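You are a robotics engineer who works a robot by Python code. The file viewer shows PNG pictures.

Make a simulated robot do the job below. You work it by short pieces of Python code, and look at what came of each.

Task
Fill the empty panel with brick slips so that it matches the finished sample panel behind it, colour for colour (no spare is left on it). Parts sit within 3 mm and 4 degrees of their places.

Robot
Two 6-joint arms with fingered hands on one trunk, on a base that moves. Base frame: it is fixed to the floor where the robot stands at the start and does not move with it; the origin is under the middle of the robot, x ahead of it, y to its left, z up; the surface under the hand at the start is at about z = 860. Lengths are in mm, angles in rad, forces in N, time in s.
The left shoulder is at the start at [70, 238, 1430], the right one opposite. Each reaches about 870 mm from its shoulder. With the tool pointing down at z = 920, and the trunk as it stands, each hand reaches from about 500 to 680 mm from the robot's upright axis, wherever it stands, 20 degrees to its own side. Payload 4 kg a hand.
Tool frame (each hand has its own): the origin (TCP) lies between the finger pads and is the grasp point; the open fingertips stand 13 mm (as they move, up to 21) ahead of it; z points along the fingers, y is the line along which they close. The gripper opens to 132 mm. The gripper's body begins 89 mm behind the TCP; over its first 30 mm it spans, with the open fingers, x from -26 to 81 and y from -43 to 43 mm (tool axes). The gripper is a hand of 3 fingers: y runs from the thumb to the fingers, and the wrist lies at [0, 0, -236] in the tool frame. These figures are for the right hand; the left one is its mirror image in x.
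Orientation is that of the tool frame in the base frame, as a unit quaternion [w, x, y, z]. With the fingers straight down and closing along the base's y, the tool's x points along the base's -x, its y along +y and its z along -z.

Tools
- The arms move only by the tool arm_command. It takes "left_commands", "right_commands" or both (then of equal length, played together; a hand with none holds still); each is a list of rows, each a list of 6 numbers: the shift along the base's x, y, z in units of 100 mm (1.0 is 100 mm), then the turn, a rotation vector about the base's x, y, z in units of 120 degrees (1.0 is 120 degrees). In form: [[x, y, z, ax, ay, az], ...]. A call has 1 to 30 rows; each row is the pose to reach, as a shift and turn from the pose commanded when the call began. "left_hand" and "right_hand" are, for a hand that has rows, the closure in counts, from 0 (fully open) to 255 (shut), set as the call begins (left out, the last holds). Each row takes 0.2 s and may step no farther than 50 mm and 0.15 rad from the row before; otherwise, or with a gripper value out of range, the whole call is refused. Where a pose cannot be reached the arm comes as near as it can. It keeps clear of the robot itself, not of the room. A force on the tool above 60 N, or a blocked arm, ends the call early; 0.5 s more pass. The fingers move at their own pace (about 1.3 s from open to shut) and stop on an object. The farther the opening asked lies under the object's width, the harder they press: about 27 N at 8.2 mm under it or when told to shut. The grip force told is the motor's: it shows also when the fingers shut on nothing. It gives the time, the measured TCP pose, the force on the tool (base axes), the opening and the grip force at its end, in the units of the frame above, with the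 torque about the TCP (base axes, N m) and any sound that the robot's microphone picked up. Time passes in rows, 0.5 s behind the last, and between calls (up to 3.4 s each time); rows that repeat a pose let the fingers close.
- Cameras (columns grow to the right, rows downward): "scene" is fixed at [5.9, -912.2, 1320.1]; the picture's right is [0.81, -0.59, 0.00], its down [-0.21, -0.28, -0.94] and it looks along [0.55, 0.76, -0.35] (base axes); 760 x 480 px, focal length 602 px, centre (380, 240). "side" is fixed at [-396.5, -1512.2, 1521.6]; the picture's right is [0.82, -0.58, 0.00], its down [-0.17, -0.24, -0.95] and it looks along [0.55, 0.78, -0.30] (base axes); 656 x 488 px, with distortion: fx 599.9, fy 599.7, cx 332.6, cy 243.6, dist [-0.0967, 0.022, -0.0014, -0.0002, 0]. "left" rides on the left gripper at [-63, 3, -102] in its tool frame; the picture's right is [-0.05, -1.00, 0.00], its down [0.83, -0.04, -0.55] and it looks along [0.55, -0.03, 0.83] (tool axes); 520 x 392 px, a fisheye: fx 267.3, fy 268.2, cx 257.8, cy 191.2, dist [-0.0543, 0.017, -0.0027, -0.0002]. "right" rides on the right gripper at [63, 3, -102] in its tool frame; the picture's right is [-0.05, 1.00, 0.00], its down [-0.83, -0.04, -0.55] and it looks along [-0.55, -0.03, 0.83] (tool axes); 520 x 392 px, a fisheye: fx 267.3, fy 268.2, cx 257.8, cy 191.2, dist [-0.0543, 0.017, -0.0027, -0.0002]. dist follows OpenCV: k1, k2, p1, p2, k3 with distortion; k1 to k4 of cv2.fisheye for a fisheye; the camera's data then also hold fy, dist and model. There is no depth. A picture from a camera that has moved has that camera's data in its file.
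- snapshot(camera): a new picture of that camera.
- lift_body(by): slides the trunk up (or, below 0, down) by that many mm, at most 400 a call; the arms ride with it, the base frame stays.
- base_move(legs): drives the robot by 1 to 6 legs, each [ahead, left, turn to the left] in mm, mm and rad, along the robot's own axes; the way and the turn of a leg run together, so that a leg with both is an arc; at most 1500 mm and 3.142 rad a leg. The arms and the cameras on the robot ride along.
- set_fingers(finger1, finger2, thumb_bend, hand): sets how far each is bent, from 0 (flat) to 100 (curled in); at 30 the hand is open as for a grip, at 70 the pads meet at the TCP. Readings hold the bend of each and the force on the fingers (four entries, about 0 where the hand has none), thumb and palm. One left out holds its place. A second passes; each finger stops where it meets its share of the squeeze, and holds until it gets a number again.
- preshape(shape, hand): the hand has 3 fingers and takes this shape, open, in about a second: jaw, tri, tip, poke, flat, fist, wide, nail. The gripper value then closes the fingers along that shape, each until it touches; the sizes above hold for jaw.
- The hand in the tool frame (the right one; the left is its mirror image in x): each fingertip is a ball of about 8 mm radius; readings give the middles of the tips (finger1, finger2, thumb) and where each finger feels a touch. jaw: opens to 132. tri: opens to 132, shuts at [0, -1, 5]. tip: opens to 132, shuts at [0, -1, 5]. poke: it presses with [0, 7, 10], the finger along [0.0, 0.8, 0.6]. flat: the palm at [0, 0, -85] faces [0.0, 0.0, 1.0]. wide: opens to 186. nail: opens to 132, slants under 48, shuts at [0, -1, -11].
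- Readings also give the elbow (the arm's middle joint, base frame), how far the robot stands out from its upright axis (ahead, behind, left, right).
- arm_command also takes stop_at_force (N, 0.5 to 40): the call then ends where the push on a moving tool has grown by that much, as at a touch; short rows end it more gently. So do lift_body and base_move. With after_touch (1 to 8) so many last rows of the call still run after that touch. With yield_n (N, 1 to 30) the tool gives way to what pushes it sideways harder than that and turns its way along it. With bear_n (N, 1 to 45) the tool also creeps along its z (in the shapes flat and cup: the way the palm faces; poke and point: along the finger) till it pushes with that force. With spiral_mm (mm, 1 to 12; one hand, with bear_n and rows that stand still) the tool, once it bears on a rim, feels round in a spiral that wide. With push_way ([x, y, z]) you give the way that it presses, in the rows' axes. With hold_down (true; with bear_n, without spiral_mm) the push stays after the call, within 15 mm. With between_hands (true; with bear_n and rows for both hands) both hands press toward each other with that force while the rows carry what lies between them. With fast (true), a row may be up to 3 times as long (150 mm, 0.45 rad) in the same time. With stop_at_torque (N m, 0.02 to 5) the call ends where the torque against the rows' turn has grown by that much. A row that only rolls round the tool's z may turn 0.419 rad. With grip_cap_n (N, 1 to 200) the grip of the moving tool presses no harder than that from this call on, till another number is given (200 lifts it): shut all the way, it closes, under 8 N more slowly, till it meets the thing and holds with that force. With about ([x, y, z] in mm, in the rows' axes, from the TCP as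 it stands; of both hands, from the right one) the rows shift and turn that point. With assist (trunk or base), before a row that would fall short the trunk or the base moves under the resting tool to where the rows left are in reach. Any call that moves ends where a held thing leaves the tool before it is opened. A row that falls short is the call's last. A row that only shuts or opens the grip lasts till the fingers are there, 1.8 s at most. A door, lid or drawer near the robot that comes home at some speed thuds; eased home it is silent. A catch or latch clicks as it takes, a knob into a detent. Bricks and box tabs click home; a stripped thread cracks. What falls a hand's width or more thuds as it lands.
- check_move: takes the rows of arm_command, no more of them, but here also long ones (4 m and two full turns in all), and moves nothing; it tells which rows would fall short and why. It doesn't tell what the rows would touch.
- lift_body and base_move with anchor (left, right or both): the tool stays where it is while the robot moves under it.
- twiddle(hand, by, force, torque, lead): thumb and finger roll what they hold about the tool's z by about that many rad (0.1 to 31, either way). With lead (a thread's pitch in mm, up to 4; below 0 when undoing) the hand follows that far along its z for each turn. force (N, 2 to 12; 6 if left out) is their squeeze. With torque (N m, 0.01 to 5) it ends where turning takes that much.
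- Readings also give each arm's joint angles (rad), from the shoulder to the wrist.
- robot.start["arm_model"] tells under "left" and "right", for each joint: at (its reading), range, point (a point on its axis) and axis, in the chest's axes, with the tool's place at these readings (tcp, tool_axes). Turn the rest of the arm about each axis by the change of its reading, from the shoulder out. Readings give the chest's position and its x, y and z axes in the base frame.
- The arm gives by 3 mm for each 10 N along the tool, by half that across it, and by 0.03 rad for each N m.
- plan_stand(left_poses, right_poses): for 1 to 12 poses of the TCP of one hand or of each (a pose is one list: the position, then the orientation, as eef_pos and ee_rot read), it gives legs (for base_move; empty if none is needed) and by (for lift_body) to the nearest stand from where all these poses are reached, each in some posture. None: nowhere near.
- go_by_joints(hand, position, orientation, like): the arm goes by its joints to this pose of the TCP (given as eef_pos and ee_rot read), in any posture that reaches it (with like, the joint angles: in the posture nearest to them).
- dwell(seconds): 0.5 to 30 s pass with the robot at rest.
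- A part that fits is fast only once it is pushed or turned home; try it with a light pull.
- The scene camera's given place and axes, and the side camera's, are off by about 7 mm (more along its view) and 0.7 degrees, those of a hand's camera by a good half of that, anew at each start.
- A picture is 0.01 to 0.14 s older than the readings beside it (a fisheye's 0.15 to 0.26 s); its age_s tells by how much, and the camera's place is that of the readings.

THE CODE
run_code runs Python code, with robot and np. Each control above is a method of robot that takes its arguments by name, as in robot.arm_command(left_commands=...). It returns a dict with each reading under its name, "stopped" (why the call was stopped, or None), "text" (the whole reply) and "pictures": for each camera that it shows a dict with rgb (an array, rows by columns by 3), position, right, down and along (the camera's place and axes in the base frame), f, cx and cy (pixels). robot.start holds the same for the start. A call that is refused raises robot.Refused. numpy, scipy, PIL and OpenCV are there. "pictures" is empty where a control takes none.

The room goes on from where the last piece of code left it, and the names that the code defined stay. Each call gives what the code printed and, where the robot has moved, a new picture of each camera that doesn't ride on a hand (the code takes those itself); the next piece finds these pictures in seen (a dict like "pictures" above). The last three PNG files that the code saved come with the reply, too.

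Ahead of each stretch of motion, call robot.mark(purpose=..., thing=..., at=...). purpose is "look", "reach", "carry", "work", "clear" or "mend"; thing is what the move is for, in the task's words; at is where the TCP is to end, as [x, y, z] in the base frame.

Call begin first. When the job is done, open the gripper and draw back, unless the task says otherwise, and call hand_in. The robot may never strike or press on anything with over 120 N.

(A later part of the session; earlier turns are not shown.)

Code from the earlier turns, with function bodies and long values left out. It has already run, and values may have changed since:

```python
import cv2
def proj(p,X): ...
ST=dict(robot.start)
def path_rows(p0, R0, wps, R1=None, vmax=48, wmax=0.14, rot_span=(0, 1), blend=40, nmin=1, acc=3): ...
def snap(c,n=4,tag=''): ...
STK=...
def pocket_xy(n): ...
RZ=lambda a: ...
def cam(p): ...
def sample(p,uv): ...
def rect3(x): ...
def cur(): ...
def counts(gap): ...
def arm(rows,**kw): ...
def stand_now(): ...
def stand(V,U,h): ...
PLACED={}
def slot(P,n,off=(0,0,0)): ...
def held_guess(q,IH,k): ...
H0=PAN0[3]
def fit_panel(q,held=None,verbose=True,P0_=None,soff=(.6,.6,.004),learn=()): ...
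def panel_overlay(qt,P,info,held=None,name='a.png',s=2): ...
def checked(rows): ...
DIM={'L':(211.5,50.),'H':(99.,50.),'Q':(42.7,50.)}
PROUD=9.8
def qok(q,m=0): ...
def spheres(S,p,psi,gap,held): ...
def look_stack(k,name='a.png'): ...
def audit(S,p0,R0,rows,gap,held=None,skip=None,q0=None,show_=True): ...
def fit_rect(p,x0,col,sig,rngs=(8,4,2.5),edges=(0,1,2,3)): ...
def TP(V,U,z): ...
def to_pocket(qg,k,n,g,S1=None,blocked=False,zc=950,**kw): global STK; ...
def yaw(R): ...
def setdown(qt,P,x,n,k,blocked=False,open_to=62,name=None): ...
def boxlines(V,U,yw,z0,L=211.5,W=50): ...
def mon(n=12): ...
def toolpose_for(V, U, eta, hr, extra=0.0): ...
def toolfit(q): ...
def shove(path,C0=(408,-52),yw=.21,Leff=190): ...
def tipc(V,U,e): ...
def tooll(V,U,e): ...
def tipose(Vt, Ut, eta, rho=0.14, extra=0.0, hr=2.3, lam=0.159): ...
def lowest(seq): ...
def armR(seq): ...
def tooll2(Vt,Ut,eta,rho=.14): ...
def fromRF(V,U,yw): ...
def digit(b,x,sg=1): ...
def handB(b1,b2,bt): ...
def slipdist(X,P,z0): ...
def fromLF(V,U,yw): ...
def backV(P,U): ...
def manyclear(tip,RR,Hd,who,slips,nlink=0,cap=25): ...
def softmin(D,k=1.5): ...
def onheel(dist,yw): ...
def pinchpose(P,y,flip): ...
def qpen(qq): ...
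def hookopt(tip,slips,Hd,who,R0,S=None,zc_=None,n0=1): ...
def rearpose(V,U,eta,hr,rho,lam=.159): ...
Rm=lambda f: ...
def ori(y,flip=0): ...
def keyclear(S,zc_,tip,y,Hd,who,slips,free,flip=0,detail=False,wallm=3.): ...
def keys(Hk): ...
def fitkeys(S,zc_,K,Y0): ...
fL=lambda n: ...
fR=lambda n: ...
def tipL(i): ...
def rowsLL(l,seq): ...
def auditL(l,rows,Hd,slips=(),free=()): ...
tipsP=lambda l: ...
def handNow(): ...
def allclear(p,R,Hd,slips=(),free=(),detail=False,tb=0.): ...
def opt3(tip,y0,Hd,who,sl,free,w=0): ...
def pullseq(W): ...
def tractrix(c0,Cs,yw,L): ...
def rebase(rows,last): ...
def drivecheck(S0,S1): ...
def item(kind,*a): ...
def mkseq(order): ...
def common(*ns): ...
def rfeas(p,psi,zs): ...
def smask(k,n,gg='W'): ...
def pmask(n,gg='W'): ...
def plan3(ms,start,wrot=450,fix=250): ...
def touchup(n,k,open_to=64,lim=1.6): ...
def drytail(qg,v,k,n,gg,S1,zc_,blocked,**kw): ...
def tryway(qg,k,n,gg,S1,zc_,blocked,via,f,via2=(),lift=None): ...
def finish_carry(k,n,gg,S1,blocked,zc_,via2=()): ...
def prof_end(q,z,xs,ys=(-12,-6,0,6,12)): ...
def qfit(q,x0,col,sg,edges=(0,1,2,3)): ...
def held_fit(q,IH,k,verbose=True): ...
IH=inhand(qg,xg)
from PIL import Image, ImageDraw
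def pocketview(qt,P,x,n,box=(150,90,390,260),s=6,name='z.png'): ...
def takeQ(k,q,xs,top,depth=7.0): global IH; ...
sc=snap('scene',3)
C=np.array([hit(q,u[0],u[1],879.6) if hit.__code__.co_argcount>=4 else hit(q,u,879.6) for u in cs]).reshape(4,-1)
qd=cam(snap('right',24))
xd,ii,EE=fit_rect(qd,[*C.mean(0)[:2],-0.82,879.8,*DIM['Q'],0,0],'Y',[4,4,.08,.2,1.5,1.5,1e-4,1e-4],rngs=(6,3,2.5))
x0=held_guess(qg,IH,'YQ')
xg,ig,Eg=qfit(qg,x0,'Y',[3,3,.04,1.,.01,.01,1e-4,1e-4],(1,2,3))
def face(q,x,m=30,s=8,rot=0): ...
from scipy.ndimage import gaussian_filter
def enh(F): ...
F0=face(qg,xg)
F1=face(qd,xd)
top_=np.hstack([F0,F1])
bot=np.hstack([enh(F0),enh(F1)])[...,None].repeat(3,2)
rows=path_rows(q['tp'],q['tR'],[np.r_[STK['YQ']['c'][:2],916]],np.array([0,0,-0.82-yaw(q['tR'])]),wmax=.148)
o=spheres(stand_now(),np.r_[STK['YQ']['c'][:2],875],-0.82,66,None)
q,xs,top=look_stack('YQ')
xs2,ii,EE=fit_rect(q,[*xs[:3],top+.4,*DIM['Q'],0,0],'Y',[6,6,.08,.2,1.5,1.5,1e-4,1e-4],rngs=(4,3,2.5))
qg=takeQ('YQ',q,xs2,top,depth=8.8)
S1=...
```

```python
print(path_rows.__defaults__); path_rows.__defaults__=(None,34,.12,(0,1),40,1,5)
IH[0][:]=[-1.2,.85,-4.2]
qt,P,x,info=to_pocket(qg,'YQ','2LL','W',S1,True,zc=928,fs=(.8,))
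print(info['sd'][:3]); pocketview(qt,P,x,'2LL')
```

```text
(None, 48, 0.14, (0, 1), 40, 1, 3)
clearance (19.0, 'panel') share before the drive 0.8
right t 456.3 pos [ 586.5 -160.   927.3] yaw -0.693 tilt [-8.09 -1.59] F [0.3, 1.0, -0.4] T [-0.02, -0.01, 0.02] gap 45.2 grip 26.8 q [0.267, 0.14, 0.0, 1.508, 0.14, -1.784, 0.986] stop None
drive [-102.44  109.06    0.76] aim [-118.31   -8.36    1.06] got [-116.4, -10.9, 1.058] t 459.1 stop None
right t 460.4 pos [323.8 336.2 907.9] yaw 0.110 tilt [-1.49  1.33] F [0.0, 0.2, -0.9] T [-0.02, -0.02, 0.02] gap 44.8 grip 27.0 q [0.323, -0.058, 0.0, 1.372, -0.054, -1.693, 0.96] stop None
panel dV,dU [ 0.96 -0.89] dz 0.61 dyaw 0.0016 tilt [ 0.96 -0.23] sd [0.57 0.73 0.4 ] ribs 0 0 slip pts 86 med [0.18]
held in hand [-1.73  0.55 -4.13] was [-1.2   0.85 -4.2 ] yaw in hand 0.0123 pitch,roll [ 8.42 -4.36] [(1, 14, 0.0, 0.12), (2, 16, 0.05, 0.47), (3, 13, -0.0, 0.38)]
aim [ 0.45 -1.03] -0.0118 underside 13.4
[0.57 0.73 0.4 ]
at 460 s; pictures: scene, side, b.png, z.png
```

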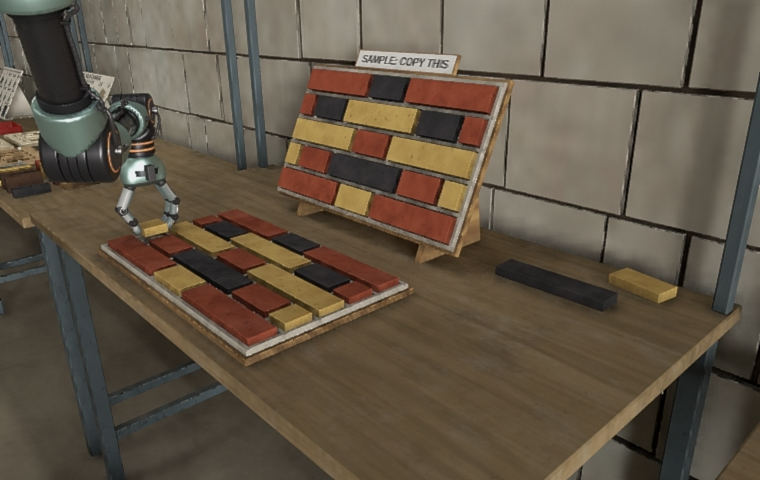

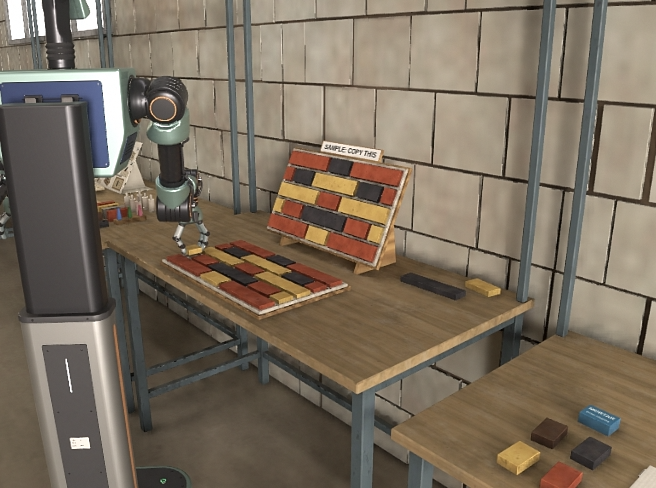

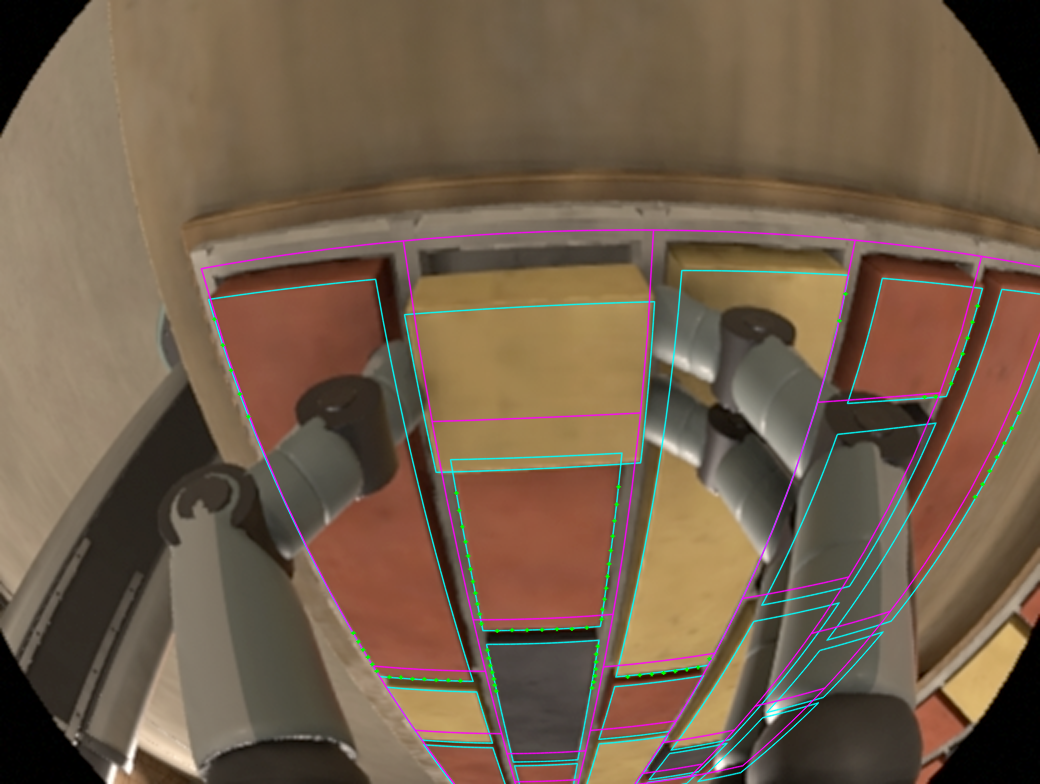

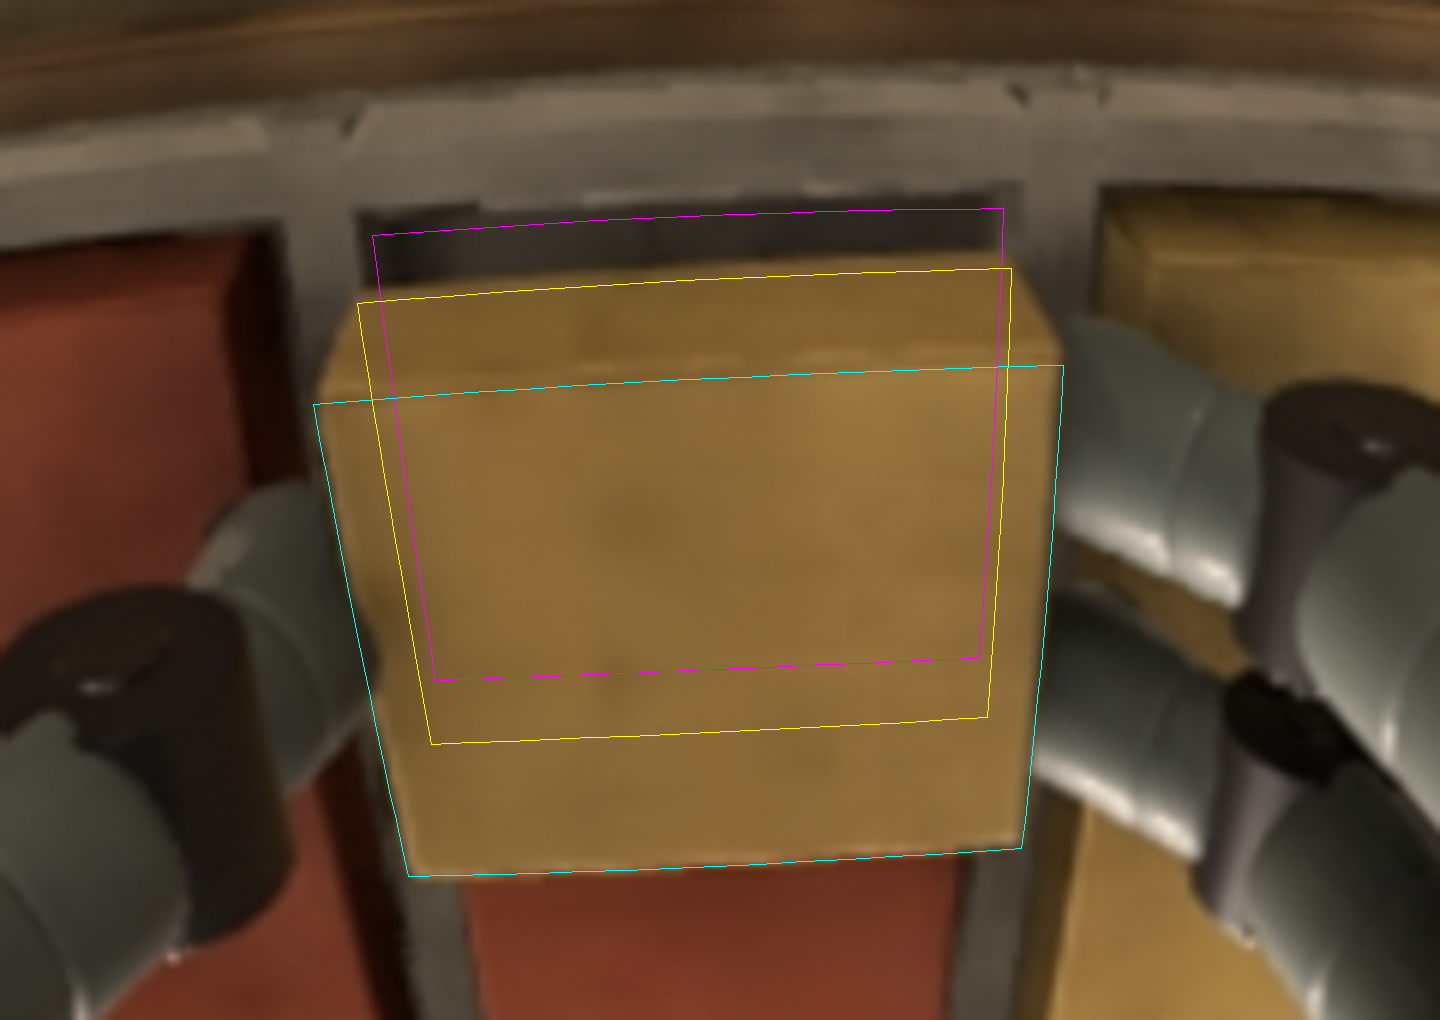

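```python
ok=setdown(qt,P,x,'2LL','YQ',blocked=True,open_to=62); print(ok)
```

```text
set: shift [ 0.45 -1.03] -0.0118 dz -3.4 underside then 9.9 over the ribs
right t 461.3 pos [323.6 334.2 904. ] yaw 0.095 tilt [-1.48  1.35] F [0.2, -0.4, -1.0] T [0.01, -0.04, -0.03] gap 44.8 grip 27.1 q [0.321, -0.054, 0.0, 1.367, -0.051, -1.686, 0.974] stop None
panel dV,dU [ 0.4  -0.71] dz 1.08 dyaw 0.0010 tilt [ 1.1  -0.75] sd [0.57 0.69 0.39] ribs 0 0 slip pts 90 med [0.17]
held in hand [-1.99  0.64 -3.94] was [-1.2   0.85 -4.2 ] yaw in hand 0.0168 pitch,roll [ 9.28 -4.42] [(1, 14, 0.03, 0.15), (2, 16, -0.01, 0.24), (3, 14, 0.03, 0.26)]
left over [-0.03  0.48] -0.0024 underside 9.4
right t 463.5 pos [323.8 334.6 903.9] yaw 0.096 tilt [1.35 1.48] F [0.0, -0.7, 1.7] T [-0.01, -0.13, 0.0] gap 62.0 grip 0.1 q [0.323, -0.054, 0.0, 1.361, -0.052, -1.682, 0.974] stop None
panel dV,dU [ 0.23 -1.43] dz 1.54 dyaw -0.0019 tilt [-0.86 -0.43] sd [0.55 0.96 0.35] ribs 0 0 slip pts 110 med [0.14]
laid 2LL [-0.81 -0.   -0.  ] -0.0029
  own fit dz 5.7 [-1.9   4.57] [(0, 16, -0.05, 0.11), (1, 14, -0.02, 0.13), (2, 16, -0.03, 0.27)]
False
at 464 s; pictures: scene, side, a.png
```

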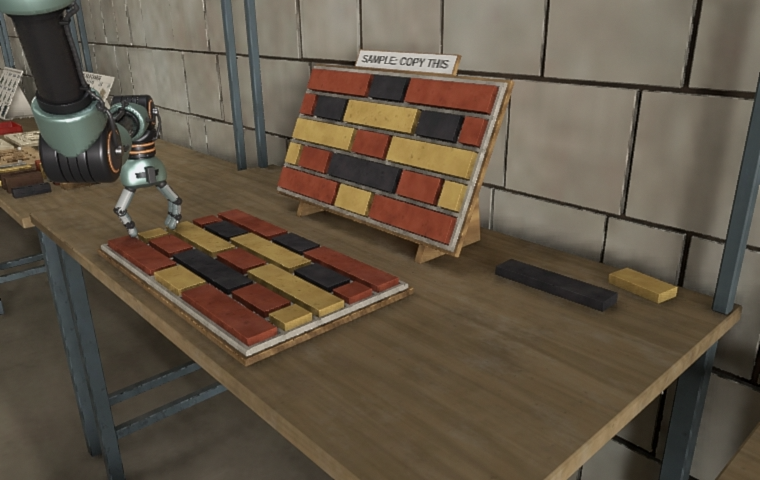

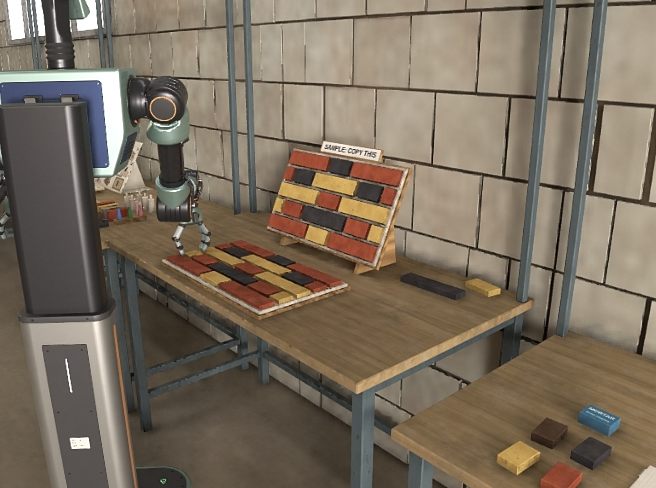

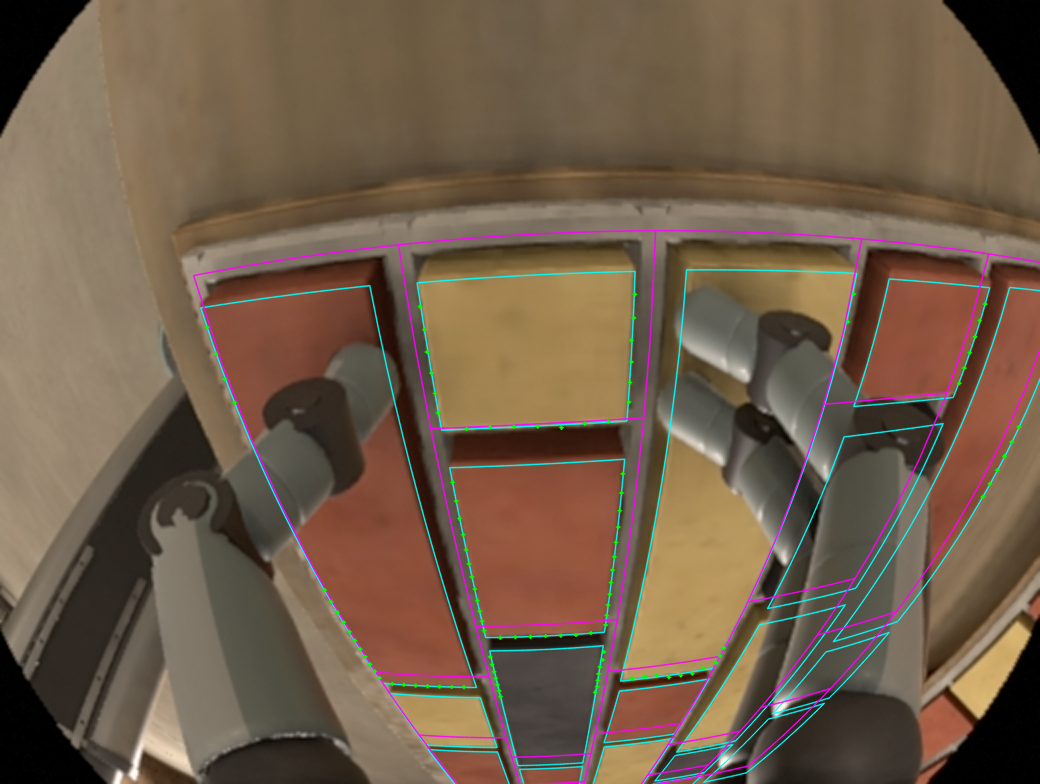

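```python
q=cam(snap('right',12)); P,qt,info=fit_panel(q,None,learn=('2LL',))
for ed,sg in (((1,2,3),[3,3,.03,3,.01,.01,1e-4,1e-4]),((0,1,2,3),[3,3,.03,3,1.,.01,.05,.05])):
    xs,ii,EE=qfit(qt,slot(P,'2LL'),'Y',sg,ed); print('dz %.1f'%(xs[3]-slot(P,'2LL')[3]),RZ(-H0)[:2,:2]@(xs[:2]-slot(P,'2LL')[:2]),xs[2]-slot(P,'2LL')[2],xs[4:],ii)
pocketview(qt,P,None,'2LL',box=(90,90,450,260),s=4)
```

```text
panel dV,dU [ 0.19 -1.58] dz 1.52 dyaw -0.0020 tilt [-0.65 -0.29] sd [0.55 0.96 0.34] ribs 0 0 slip pts 112 med [0.14]
dz 0.5 [-0.82  0.63] -0.0033125559747430727 [42.7 50.   0.  -0. ] [(1, 14, 0.02, 0.06), (2, 16, -0.02, 0.18), (3, 14, -0.02, 0.13)]
dz 0.6 [-0.82  1.82] -0.003871388229919101 [44.42 50.   -0.01  0.  ] [(0, 16, -0.02, 0.07), (1, 14, 0.01, 0.12), (2, 16, -0.05, 0.21), (3, 14, 0.02, 0.13)]
at 464 s; pictures: z.png
```

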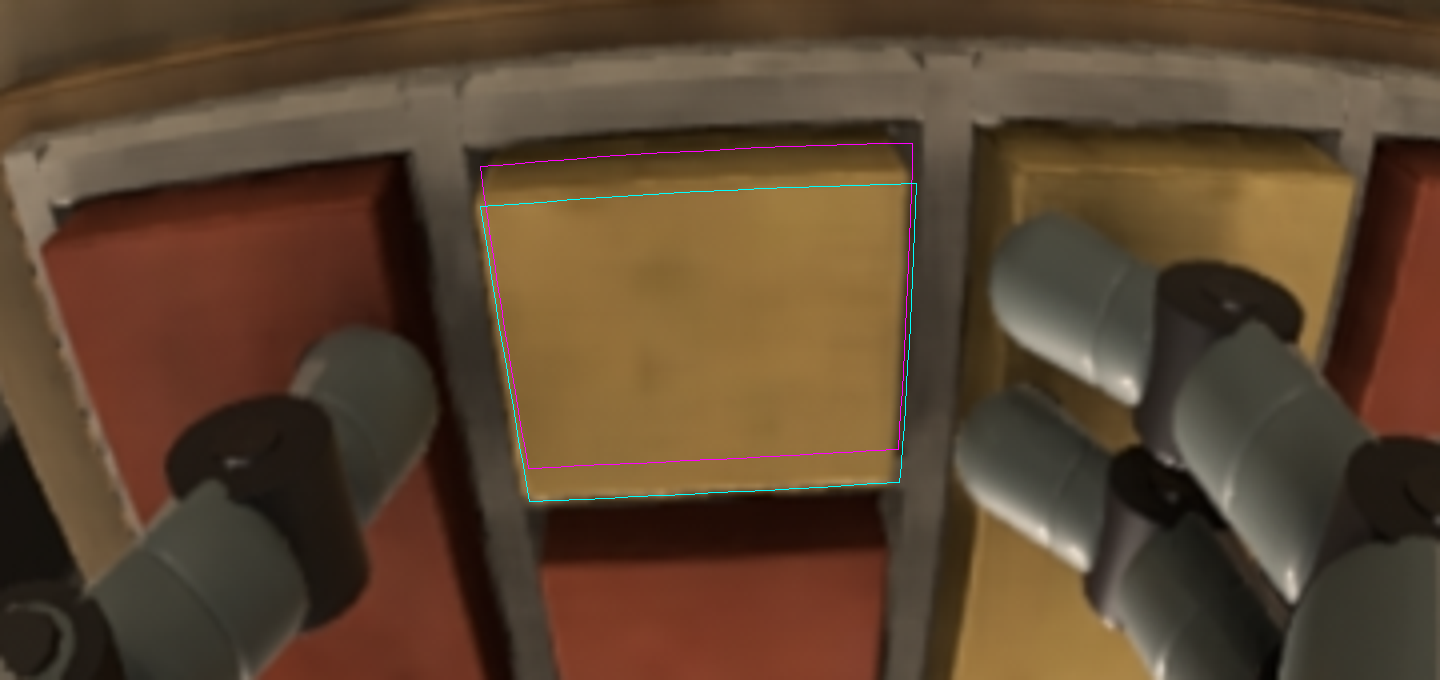

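```python
path_rows.__defaults__=(None,48,.14,(0,1),40,1,3)
q=cur(); end=TP(-62,253,1060)
robot.mark(purpose='clear',thing='finished panel',at=end.round(0).tolist())
rows=path_rows(q['tp'],q['tR'],[end],np.zeros(3)); audit(stand_now(),q['tp'],q['tR'],rows,62,None,'panel')
arm(checked(rows))
qf=cam(snap('right',12))
Image.fromarray(np.clip(qf['rgb']*1.15,0,255).astype(np.uint8)).resize((1560,1176),Image.BICUBIC).save('a.png')
sc=snap('scene',12)
Image.fromarray(np.clip(sc['rgb']*1.2,0,255).astype(np.uint8)).crop((90,40,530,375)).resize((1540,1172),Image.LANCZOS).save('b.png')
```

```text
joint margin [ 0.39 -0.06  0.    1.63 -0.07 -2.02  0.96] 6.681113973172615e-10
  joint margin [ 0.42 -0.07  0.    1.67 -0.07 -2.09  0.96] 1.9418848751229234e-11
  joint margin [ 0.44 -0.07  0.    1.69 -0.07 -2.13  0.95] 6.02540239924565e-14
audit {'panel': 14} q [ 0.44 -0.07  0.    1.69 -0.07 -2.13  0.95]
Traceback (most recent call last):
  File "code277", line 5, in <module>
    arm(checked(rows))
        ~~~~~~~^^^^^^
  File "code38", line 4, in checked
    if 'every row' not in t: raise RuntimeError(t)
                             ^^^^^^^^^^^^^^^^^^^^^
RuntimeError: right hand would fall short: row 4, 5, 6 (row 4: joint 5 at its end (1 is at the shoulder); short by 5.0 mm and 0.0 rad; the last pose is in reach with the trunk moved by 50.0 mm; with assist the robot looks for a place from which the rows are in reach)
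right fingertips at the last pose, as now bent (base frame): [[364.0, 350.0, 1054.0], [365.0, 326.0, 1054.0], [285.0, 331.0, 1055.0]]
at 464 s; pictures: scene, side
```

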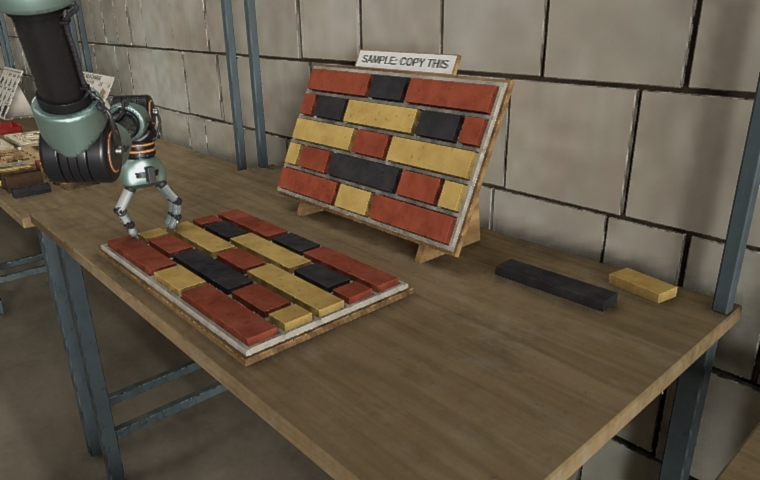

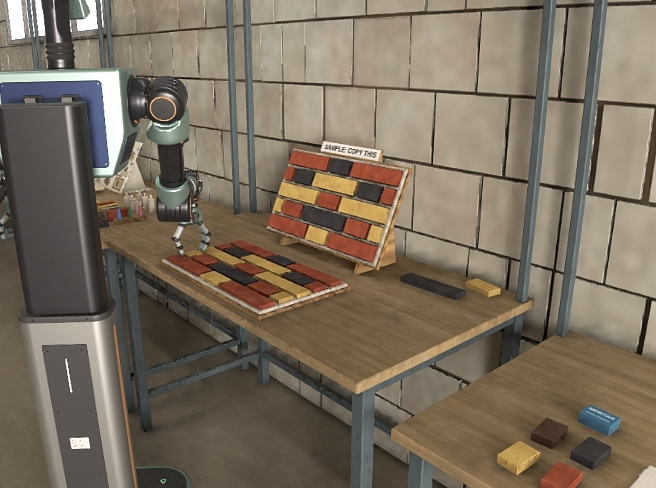

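```python
q=cur(); h=stand_now()[2]; lf=np.array([-np.sin(h),np.cos(h),0])
end=TP(-75,240,1050)
rows=path_rows(q['tp'],q['tR'],[q['tp']+[0,0,60],end],-0.3*lf,blend=40,rot_span=(.25,1)); audit(stand_now(),q['tp'],q['tR'],rows,62,None)
robot.mark(purpose='clear',thing='finished panel',at=end.round(0).tolist())
arm(checked(rows))
qf=cam(snap('right',12))
Image.fromarray(np.clip(qf['rgb']*1.15,0,255).astype(np.uint8)).resize((1560,1176),Image.BICUBIC).save('a.png')
sc=snap('scene',12)
Image.fromarray(np.clip(sc['rgb']*1.2,0,255).astype(np.uint8)).crop((90,40,530,375)).resize((1540,1172),Image.LANCZOS).save('b.png')
```

```text
audit {'panel': 13} q [ 0.16 -0.11  0.    2.01 -0.12 -1.87  0.91]
right t 465.2 pos [ 312.7  318.9 1051.1] yaw 0.078 tilt [138.24 261.55] F [-0.8, -0.2, -0.4] T [0.02, 0.03, 0.01] gap 61.7 grip 0.1 q [0.171, -0.11, 0.0, 2.014, -0.108, -1.881, 0.915] stop None
at 465 s; pictures: scene, side, a.png, b.png
```

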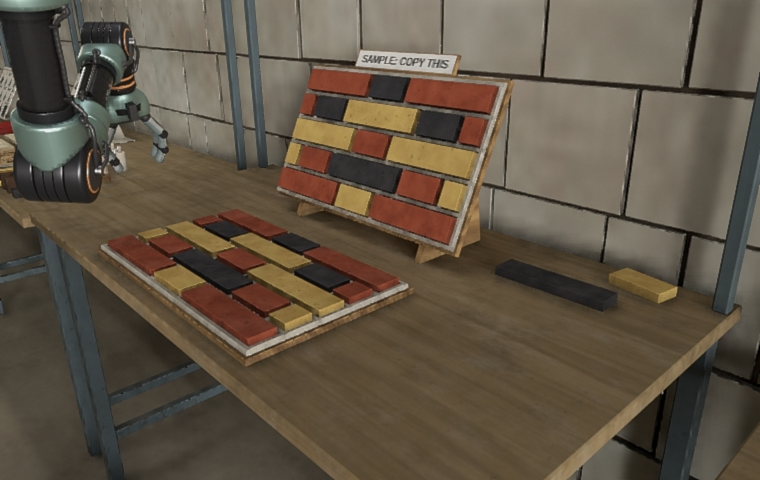

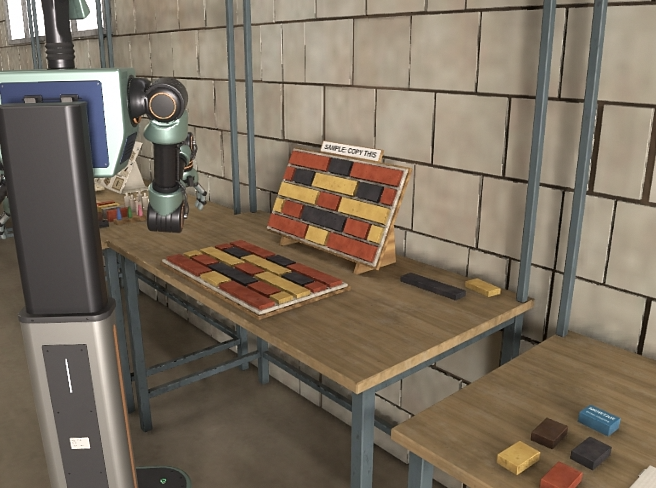

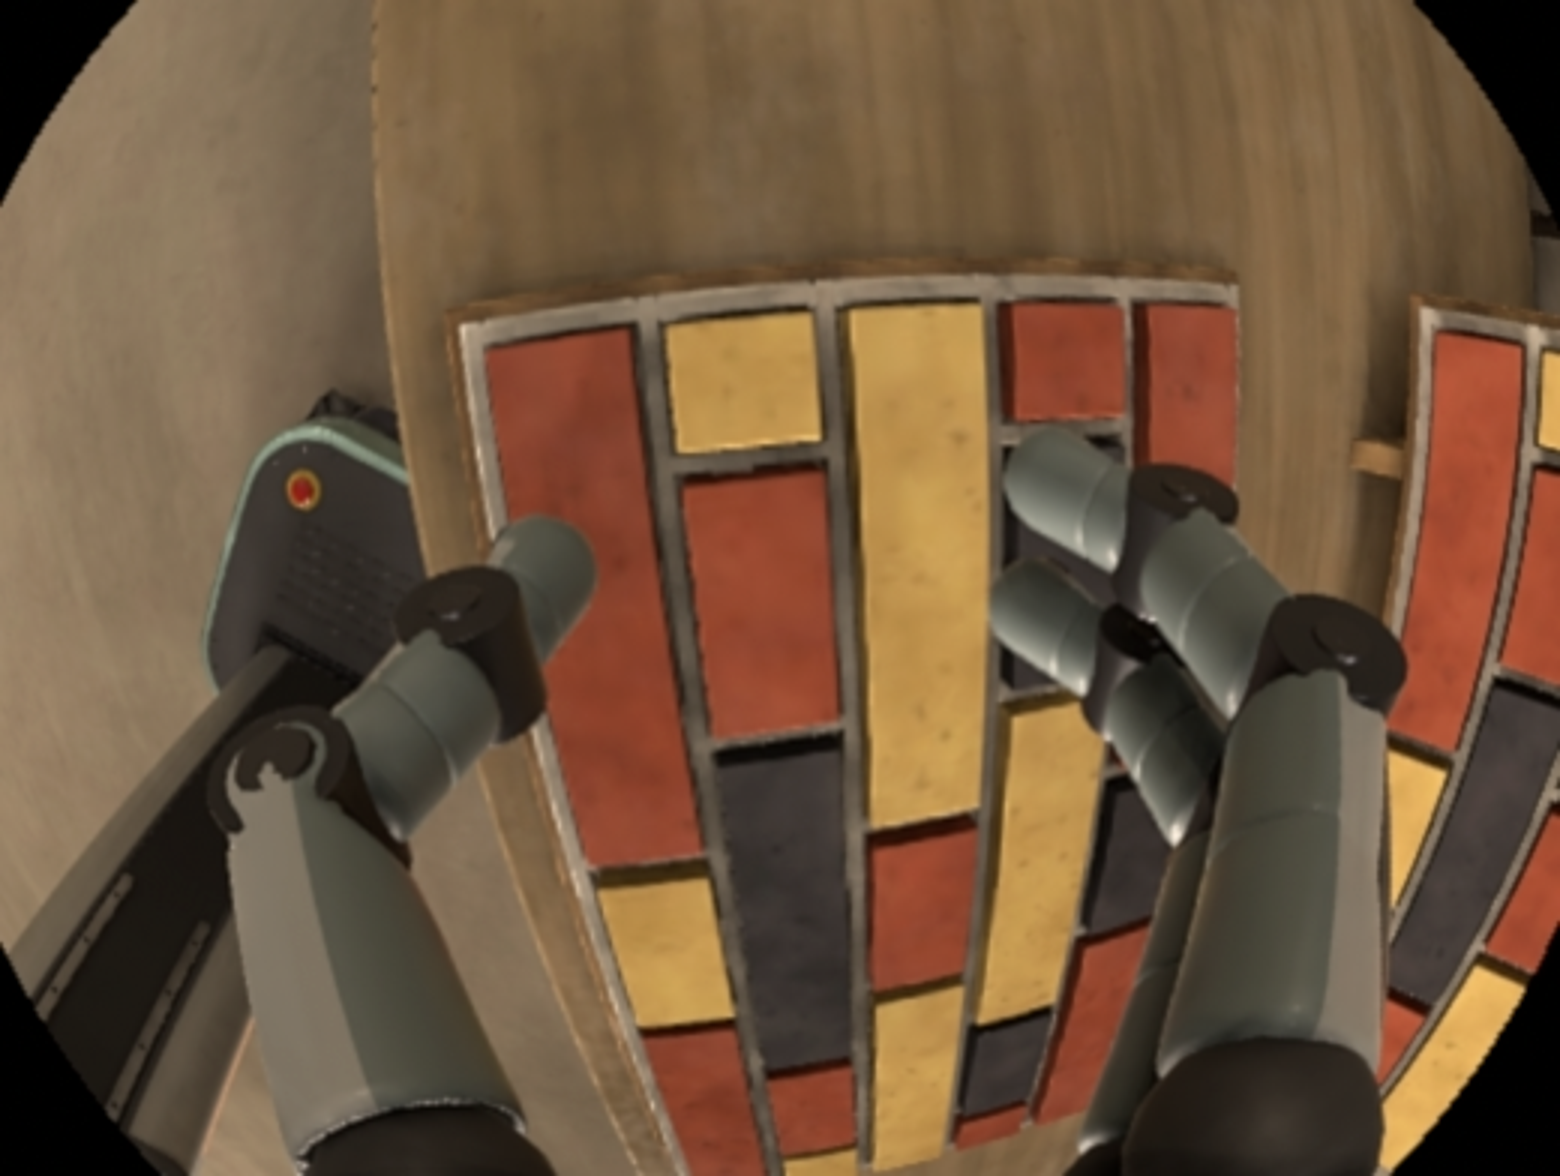

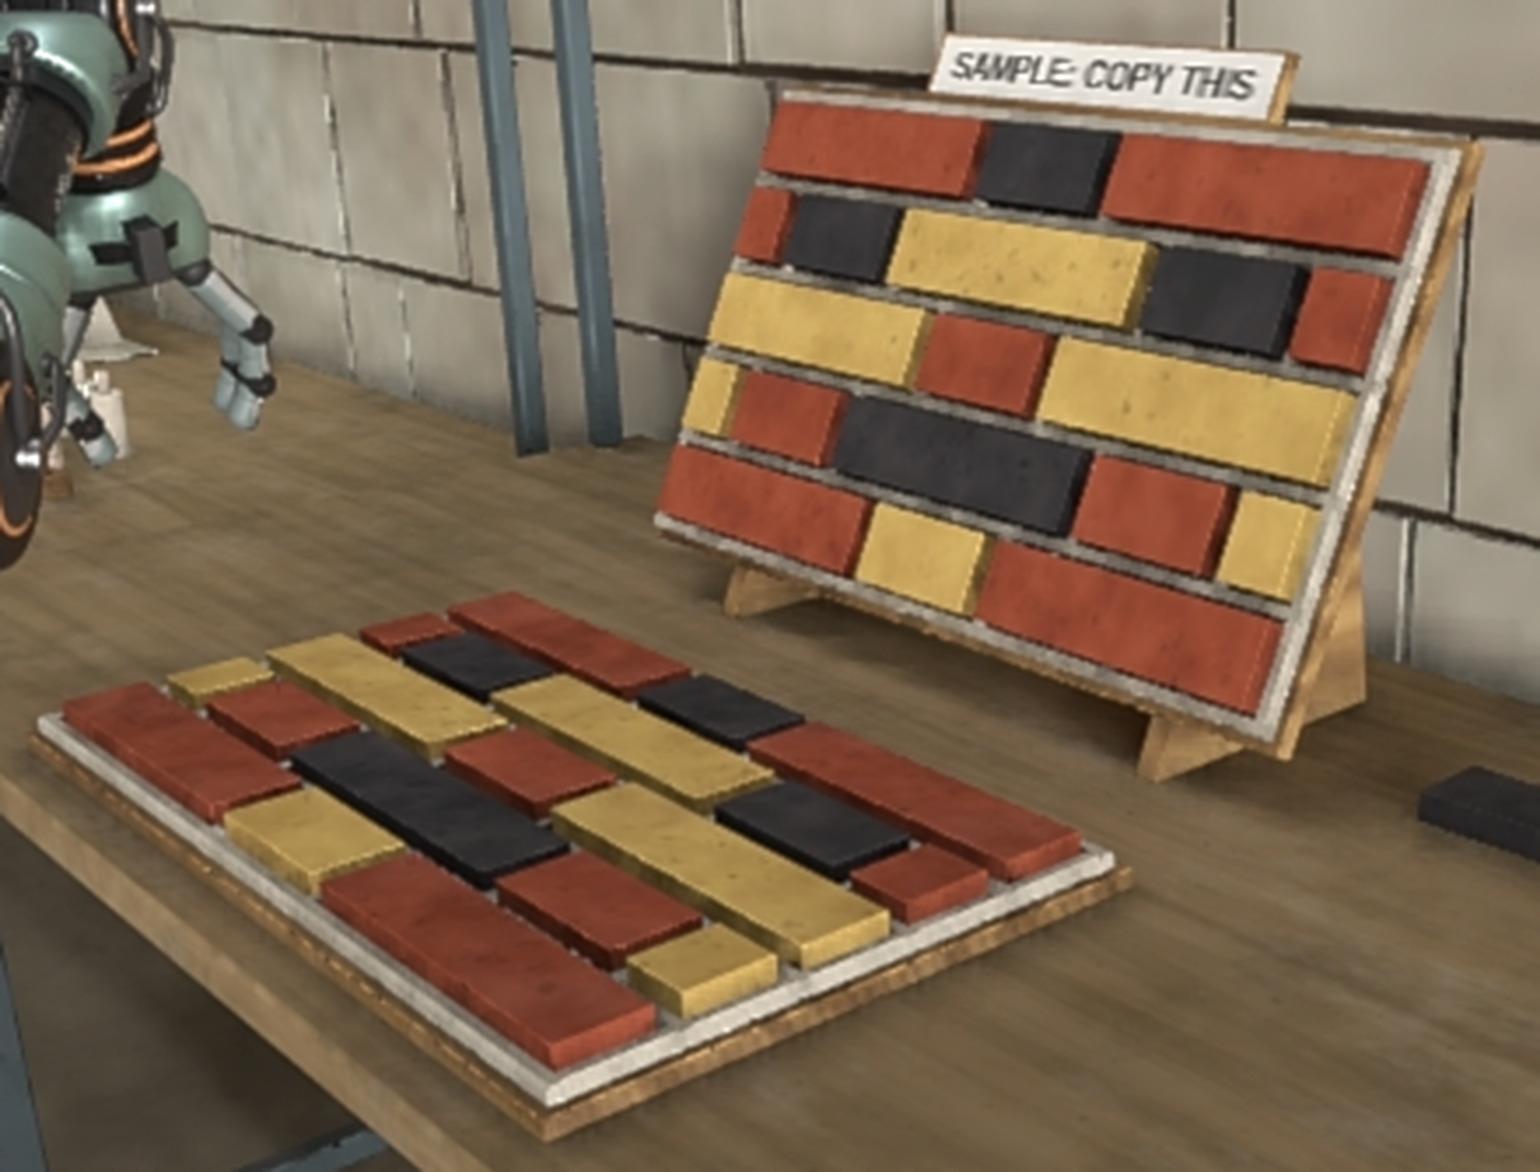

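```python
print(len(PLACED),{n:tuple(np.round([v[0],v[1],np.degrees(v[2])],1).tolist()) for n,v in PLACED.items()})
P,qt,info=fit_panel(qf,None); panel_overlay(qt,P,info,None,s=3,name='a.png')
# scene camera: fit a small camera correction on the nominal top faces, then draw them
scq=dict(sc); names=list(PLACED); COL={'1L':'R','1C':'Y','1R':'R','2LL':'Y','2L':'R','2C':'K','2R':'R','2RR':'Y','3L':'Y','3C':'R','3R':'Y','4LL':'R','4L':'K','4C':'Y','4R':'K','4RR':'R','5L':'R','5C':'K','5R':'R'}
def nominal(n):
    s_=slot(P,n).copy(); s_[:2]=pocket_xy(n); s_[2]=H0; s_[3]=879.8+PROUD; return rect3(s_)
obs={('1L',None):(62,703),('5L',None):(510,592),('5R',None):(1082,835),('1R',None):(555,1043)}
cor=[]
for (n,_),uv in obs.items():
    uv=np.array(uv)/3.5+[90,40]-.5+.5/3.5; Cn=nominal(n); i=np.argmin(np.linalg.norm(proj(sc,Cn)-uv,axis=1)); cor.append((Cn[i],uv))
H=cv2.getPerspectiveTransform(np.float32([c[0][:2] for c in cor]),np.float32([c[1] for c in cor]))
box=(95,200,420,370); s=5
im=Image.fromarray(np.clip(sc['rgb']*1.3,0,255).astype(np.uint8)).crop(box).resize(((box[2]-box[0])*s,(box[3]-box[1])*s),Image.LANCZOS); d=ImageDraw.Draw(im)
for n in names:
    uv=(cv2.perspectiveTransform(np.float32(nominal(n)[None,:,:2]),H)[0]-box[:2]+.5)*s; d.line([tuple(u) for u in np.r_[uv,uv[:1]]],fill=(0,255,255),width=1)
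im.save('b.png')
```

```text
19 {'5R': (-0.2, 0.6, 0.0), '1R': (-0.8, -0.3, -0.3), '3R': (0.0, -0.1, 0.1), '3L': (-1.1, -0.2, 0.1), '4R': (-0.8, 0.7, -0.4), '5C': (-0.6, -0.9, -0.4), '4C': (-0.9, -1.3, -0.2), '5L': (-0.4, -1.1, -0.1), '1L': (0.3, 0.2, 0.0), '2L': (-0.5, -0.2, -0.1), '3C': (-0.8, -1.3, -0.5), '2R': (-0.4, -0.1, 0.2), '1C': (0.8, -1.1, -0.3), '2C': (-0.8, -0.0, -0.1), '4L': (-0.9, 0.1, -0.1), '4LL': (-0.8, -1.4, -0.6), '4RR': (-0.5, -0.3, -0.2), '2RR': (-0.2, 1.1, -0.5), '2LL': (-0.8, -0.0, -0.2)}
panel dV,dU [-1.59  0.58] dz 2.43 dyaw -0.0045 tilt [ 0.1  -0.06] sd [1.06 0.72 1.08] ribs 0 0 slip pts 58 med [0.15]
at 465 s; pictures: a.png, b.png
```

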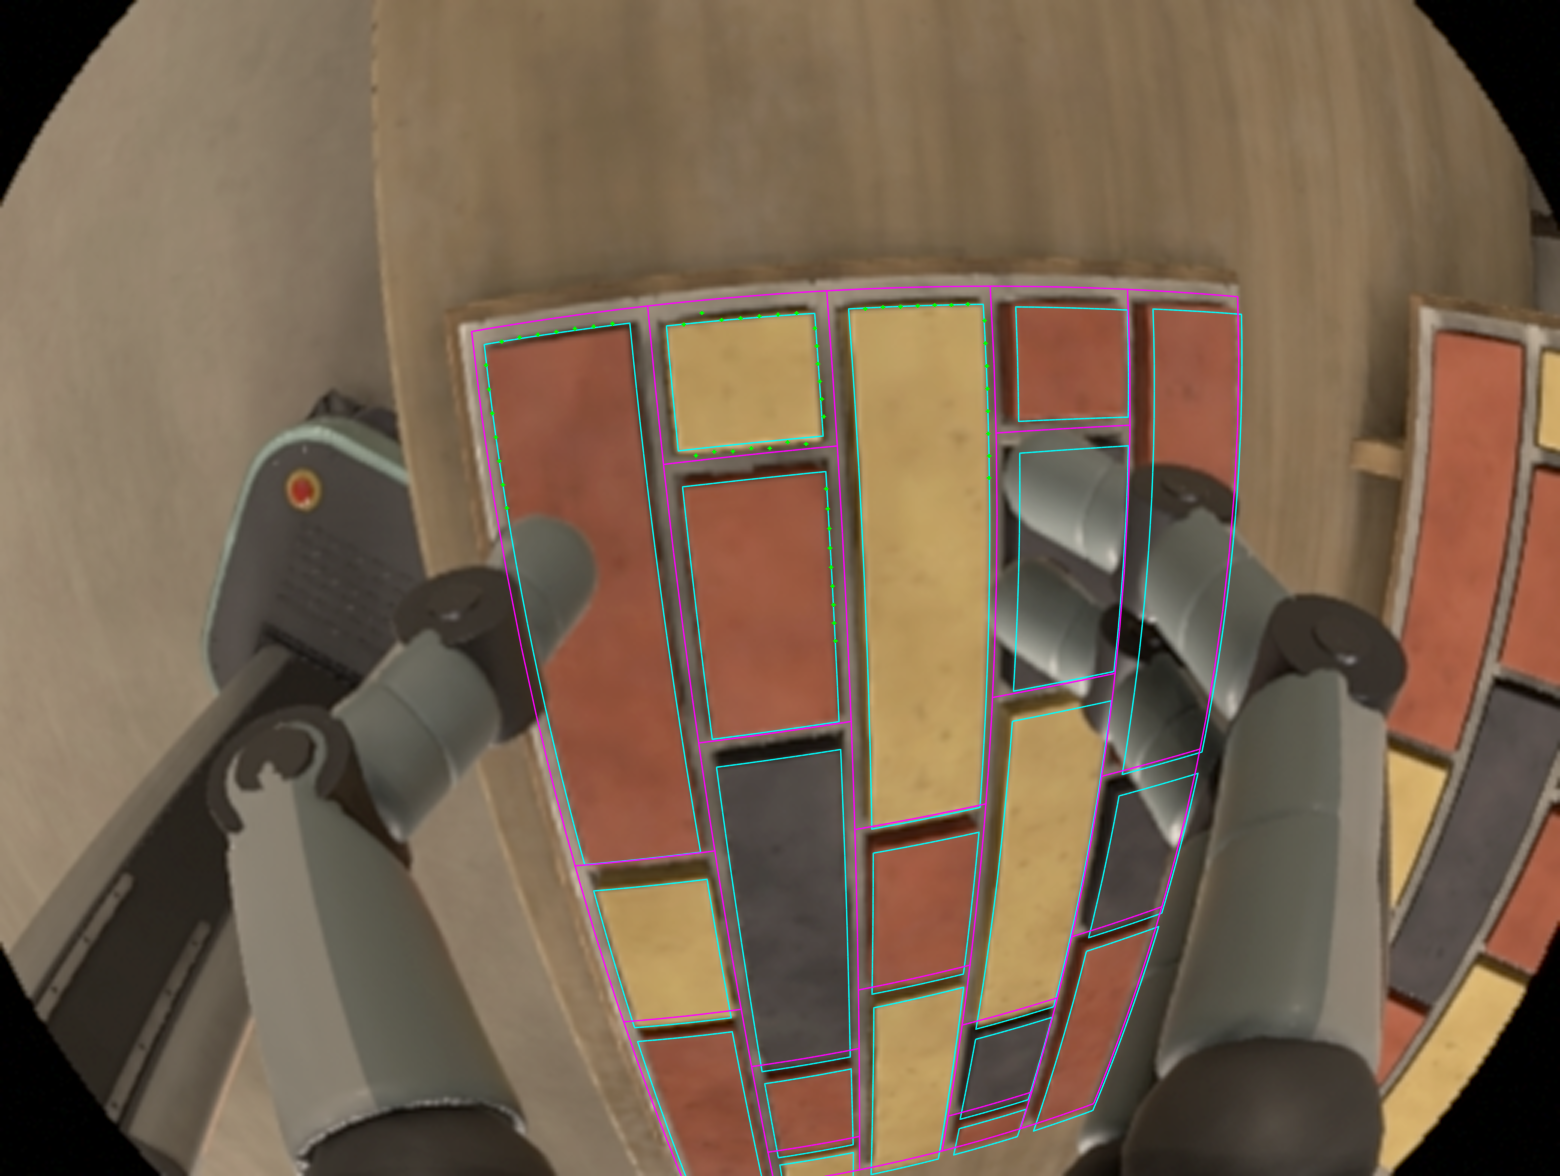

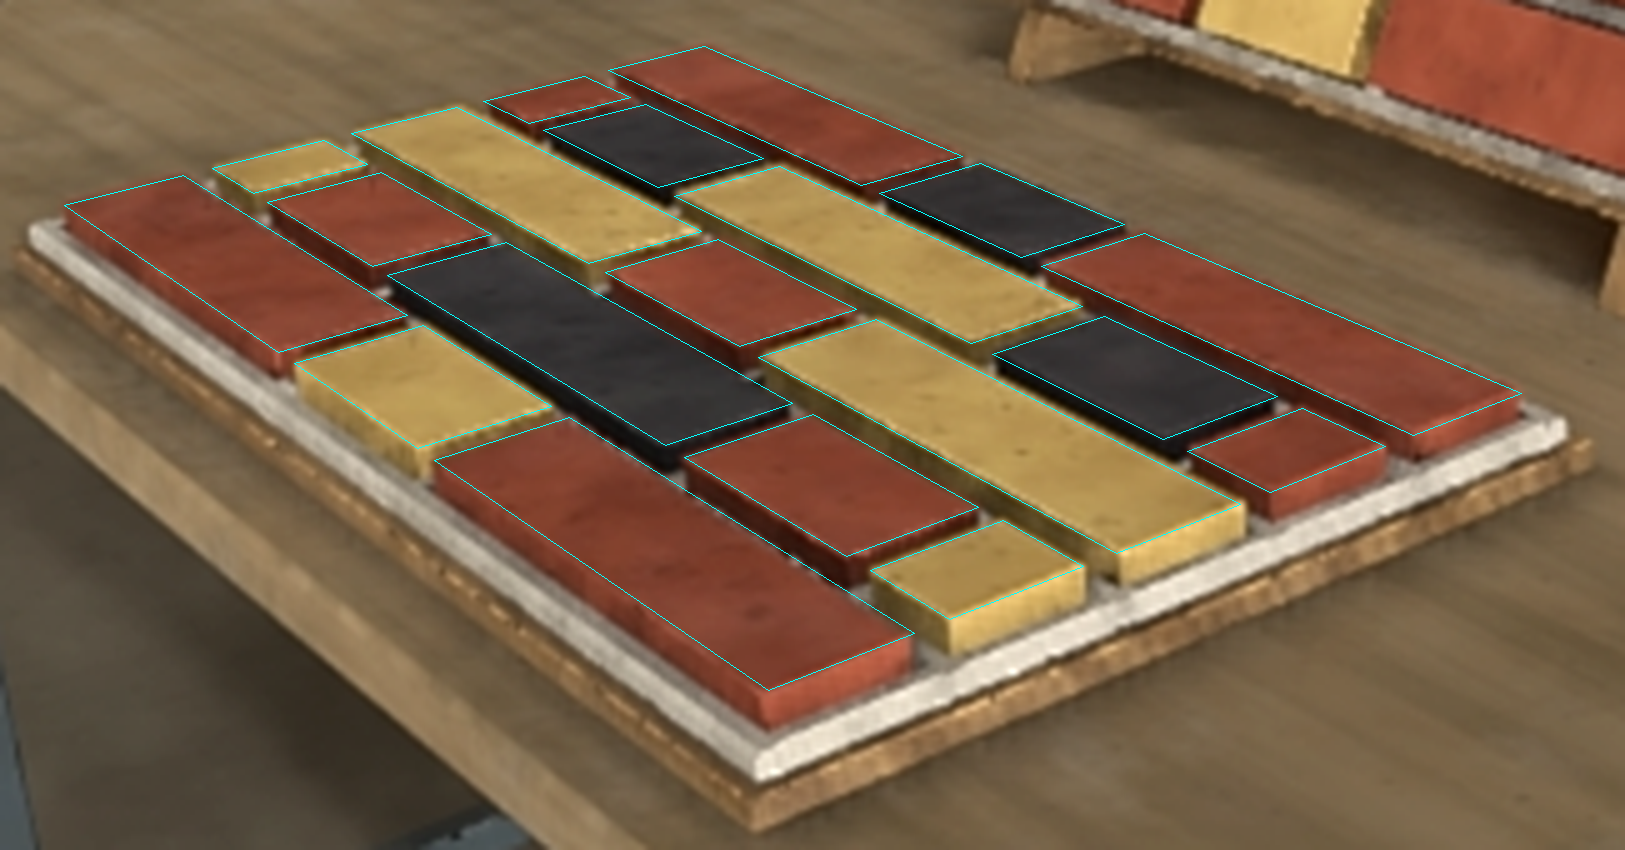

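```python
q=cur(); end=TP(-205,130,1060)
rows=path_rows(q['tp'],q['tR'],[end],np.zeros(3)); audit(stand_now(),q['tp'],q['tR'],rows,132,None)
robot.mark(purpose='clear',thing='finished panel',at=end.round(0).tolist())
arm(checked(rows),right_hand=0)
print(ST['right_finger_gap'],ST['left_finger_gap'],ST['left_eef_pos'])
```

```text
joint margin [ 0.13 -0.13  0.    2.06 -0.13 -1.88  0.9 ] 3.4501113077567425e-12
  joint margin [ 0.05 -0.19  0.    2.15 -0.19 -1.9   0.85] 2.842170943040401e-15
  joint margin [-0.08 -0.32  0.    2.29 -0.31 -1.88  0.74] 1.5916157281026246e-14
  joint margin [-0.23 -0.53  0.    2.41 -0.46 -1.79  0.57] 6.59383658785373e-13
  joint margin [-0.36 -0.75  0.    2.49 -0.57 -1.66  0.39] 1.1365841601218563e-12
  joint margin [-0.44 -0.91  0.    2.52 -0.62 -1.56  0.26] 2.3305801732931285e-14
audit {} q [-0.44 -0.91  0.    2.52 -0.62 -1.56  0.26]
Traceback (most recent call last):
  File "code280", line 4, in <module>
    arm(checked(rows),right_hand=0)
        ~~~~~~~^^^^^^
  File "code38", line 4, in checked
    if 'every row' not in t: raise RuntimeError(t)
                             ^^^^^^^^^^^^^^^^^^^^^
RuntimeError: right hand would fall short: row 2, 3, 4, 5, 6 (row 2: the arm would meet the robot's body; short by 10.0 mm and 0.0 rad; no clear posture reaches the last pose from here; it does with the base -71.0 mm ahead and 71.0 to the left; it does with the tool turned by [0.314, 0.384, 0.157] rad about the base axes; with assist the robot looks for a place from which the rows are in reach)
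right fingertips at the last pose, as now bent (base frame): [[235.0, 214.0, 1063.0], [237.0, 191.0, 1057.0], [157.0, 196.0, 1049.0]]
at 465 s; pictures: scene, side
```

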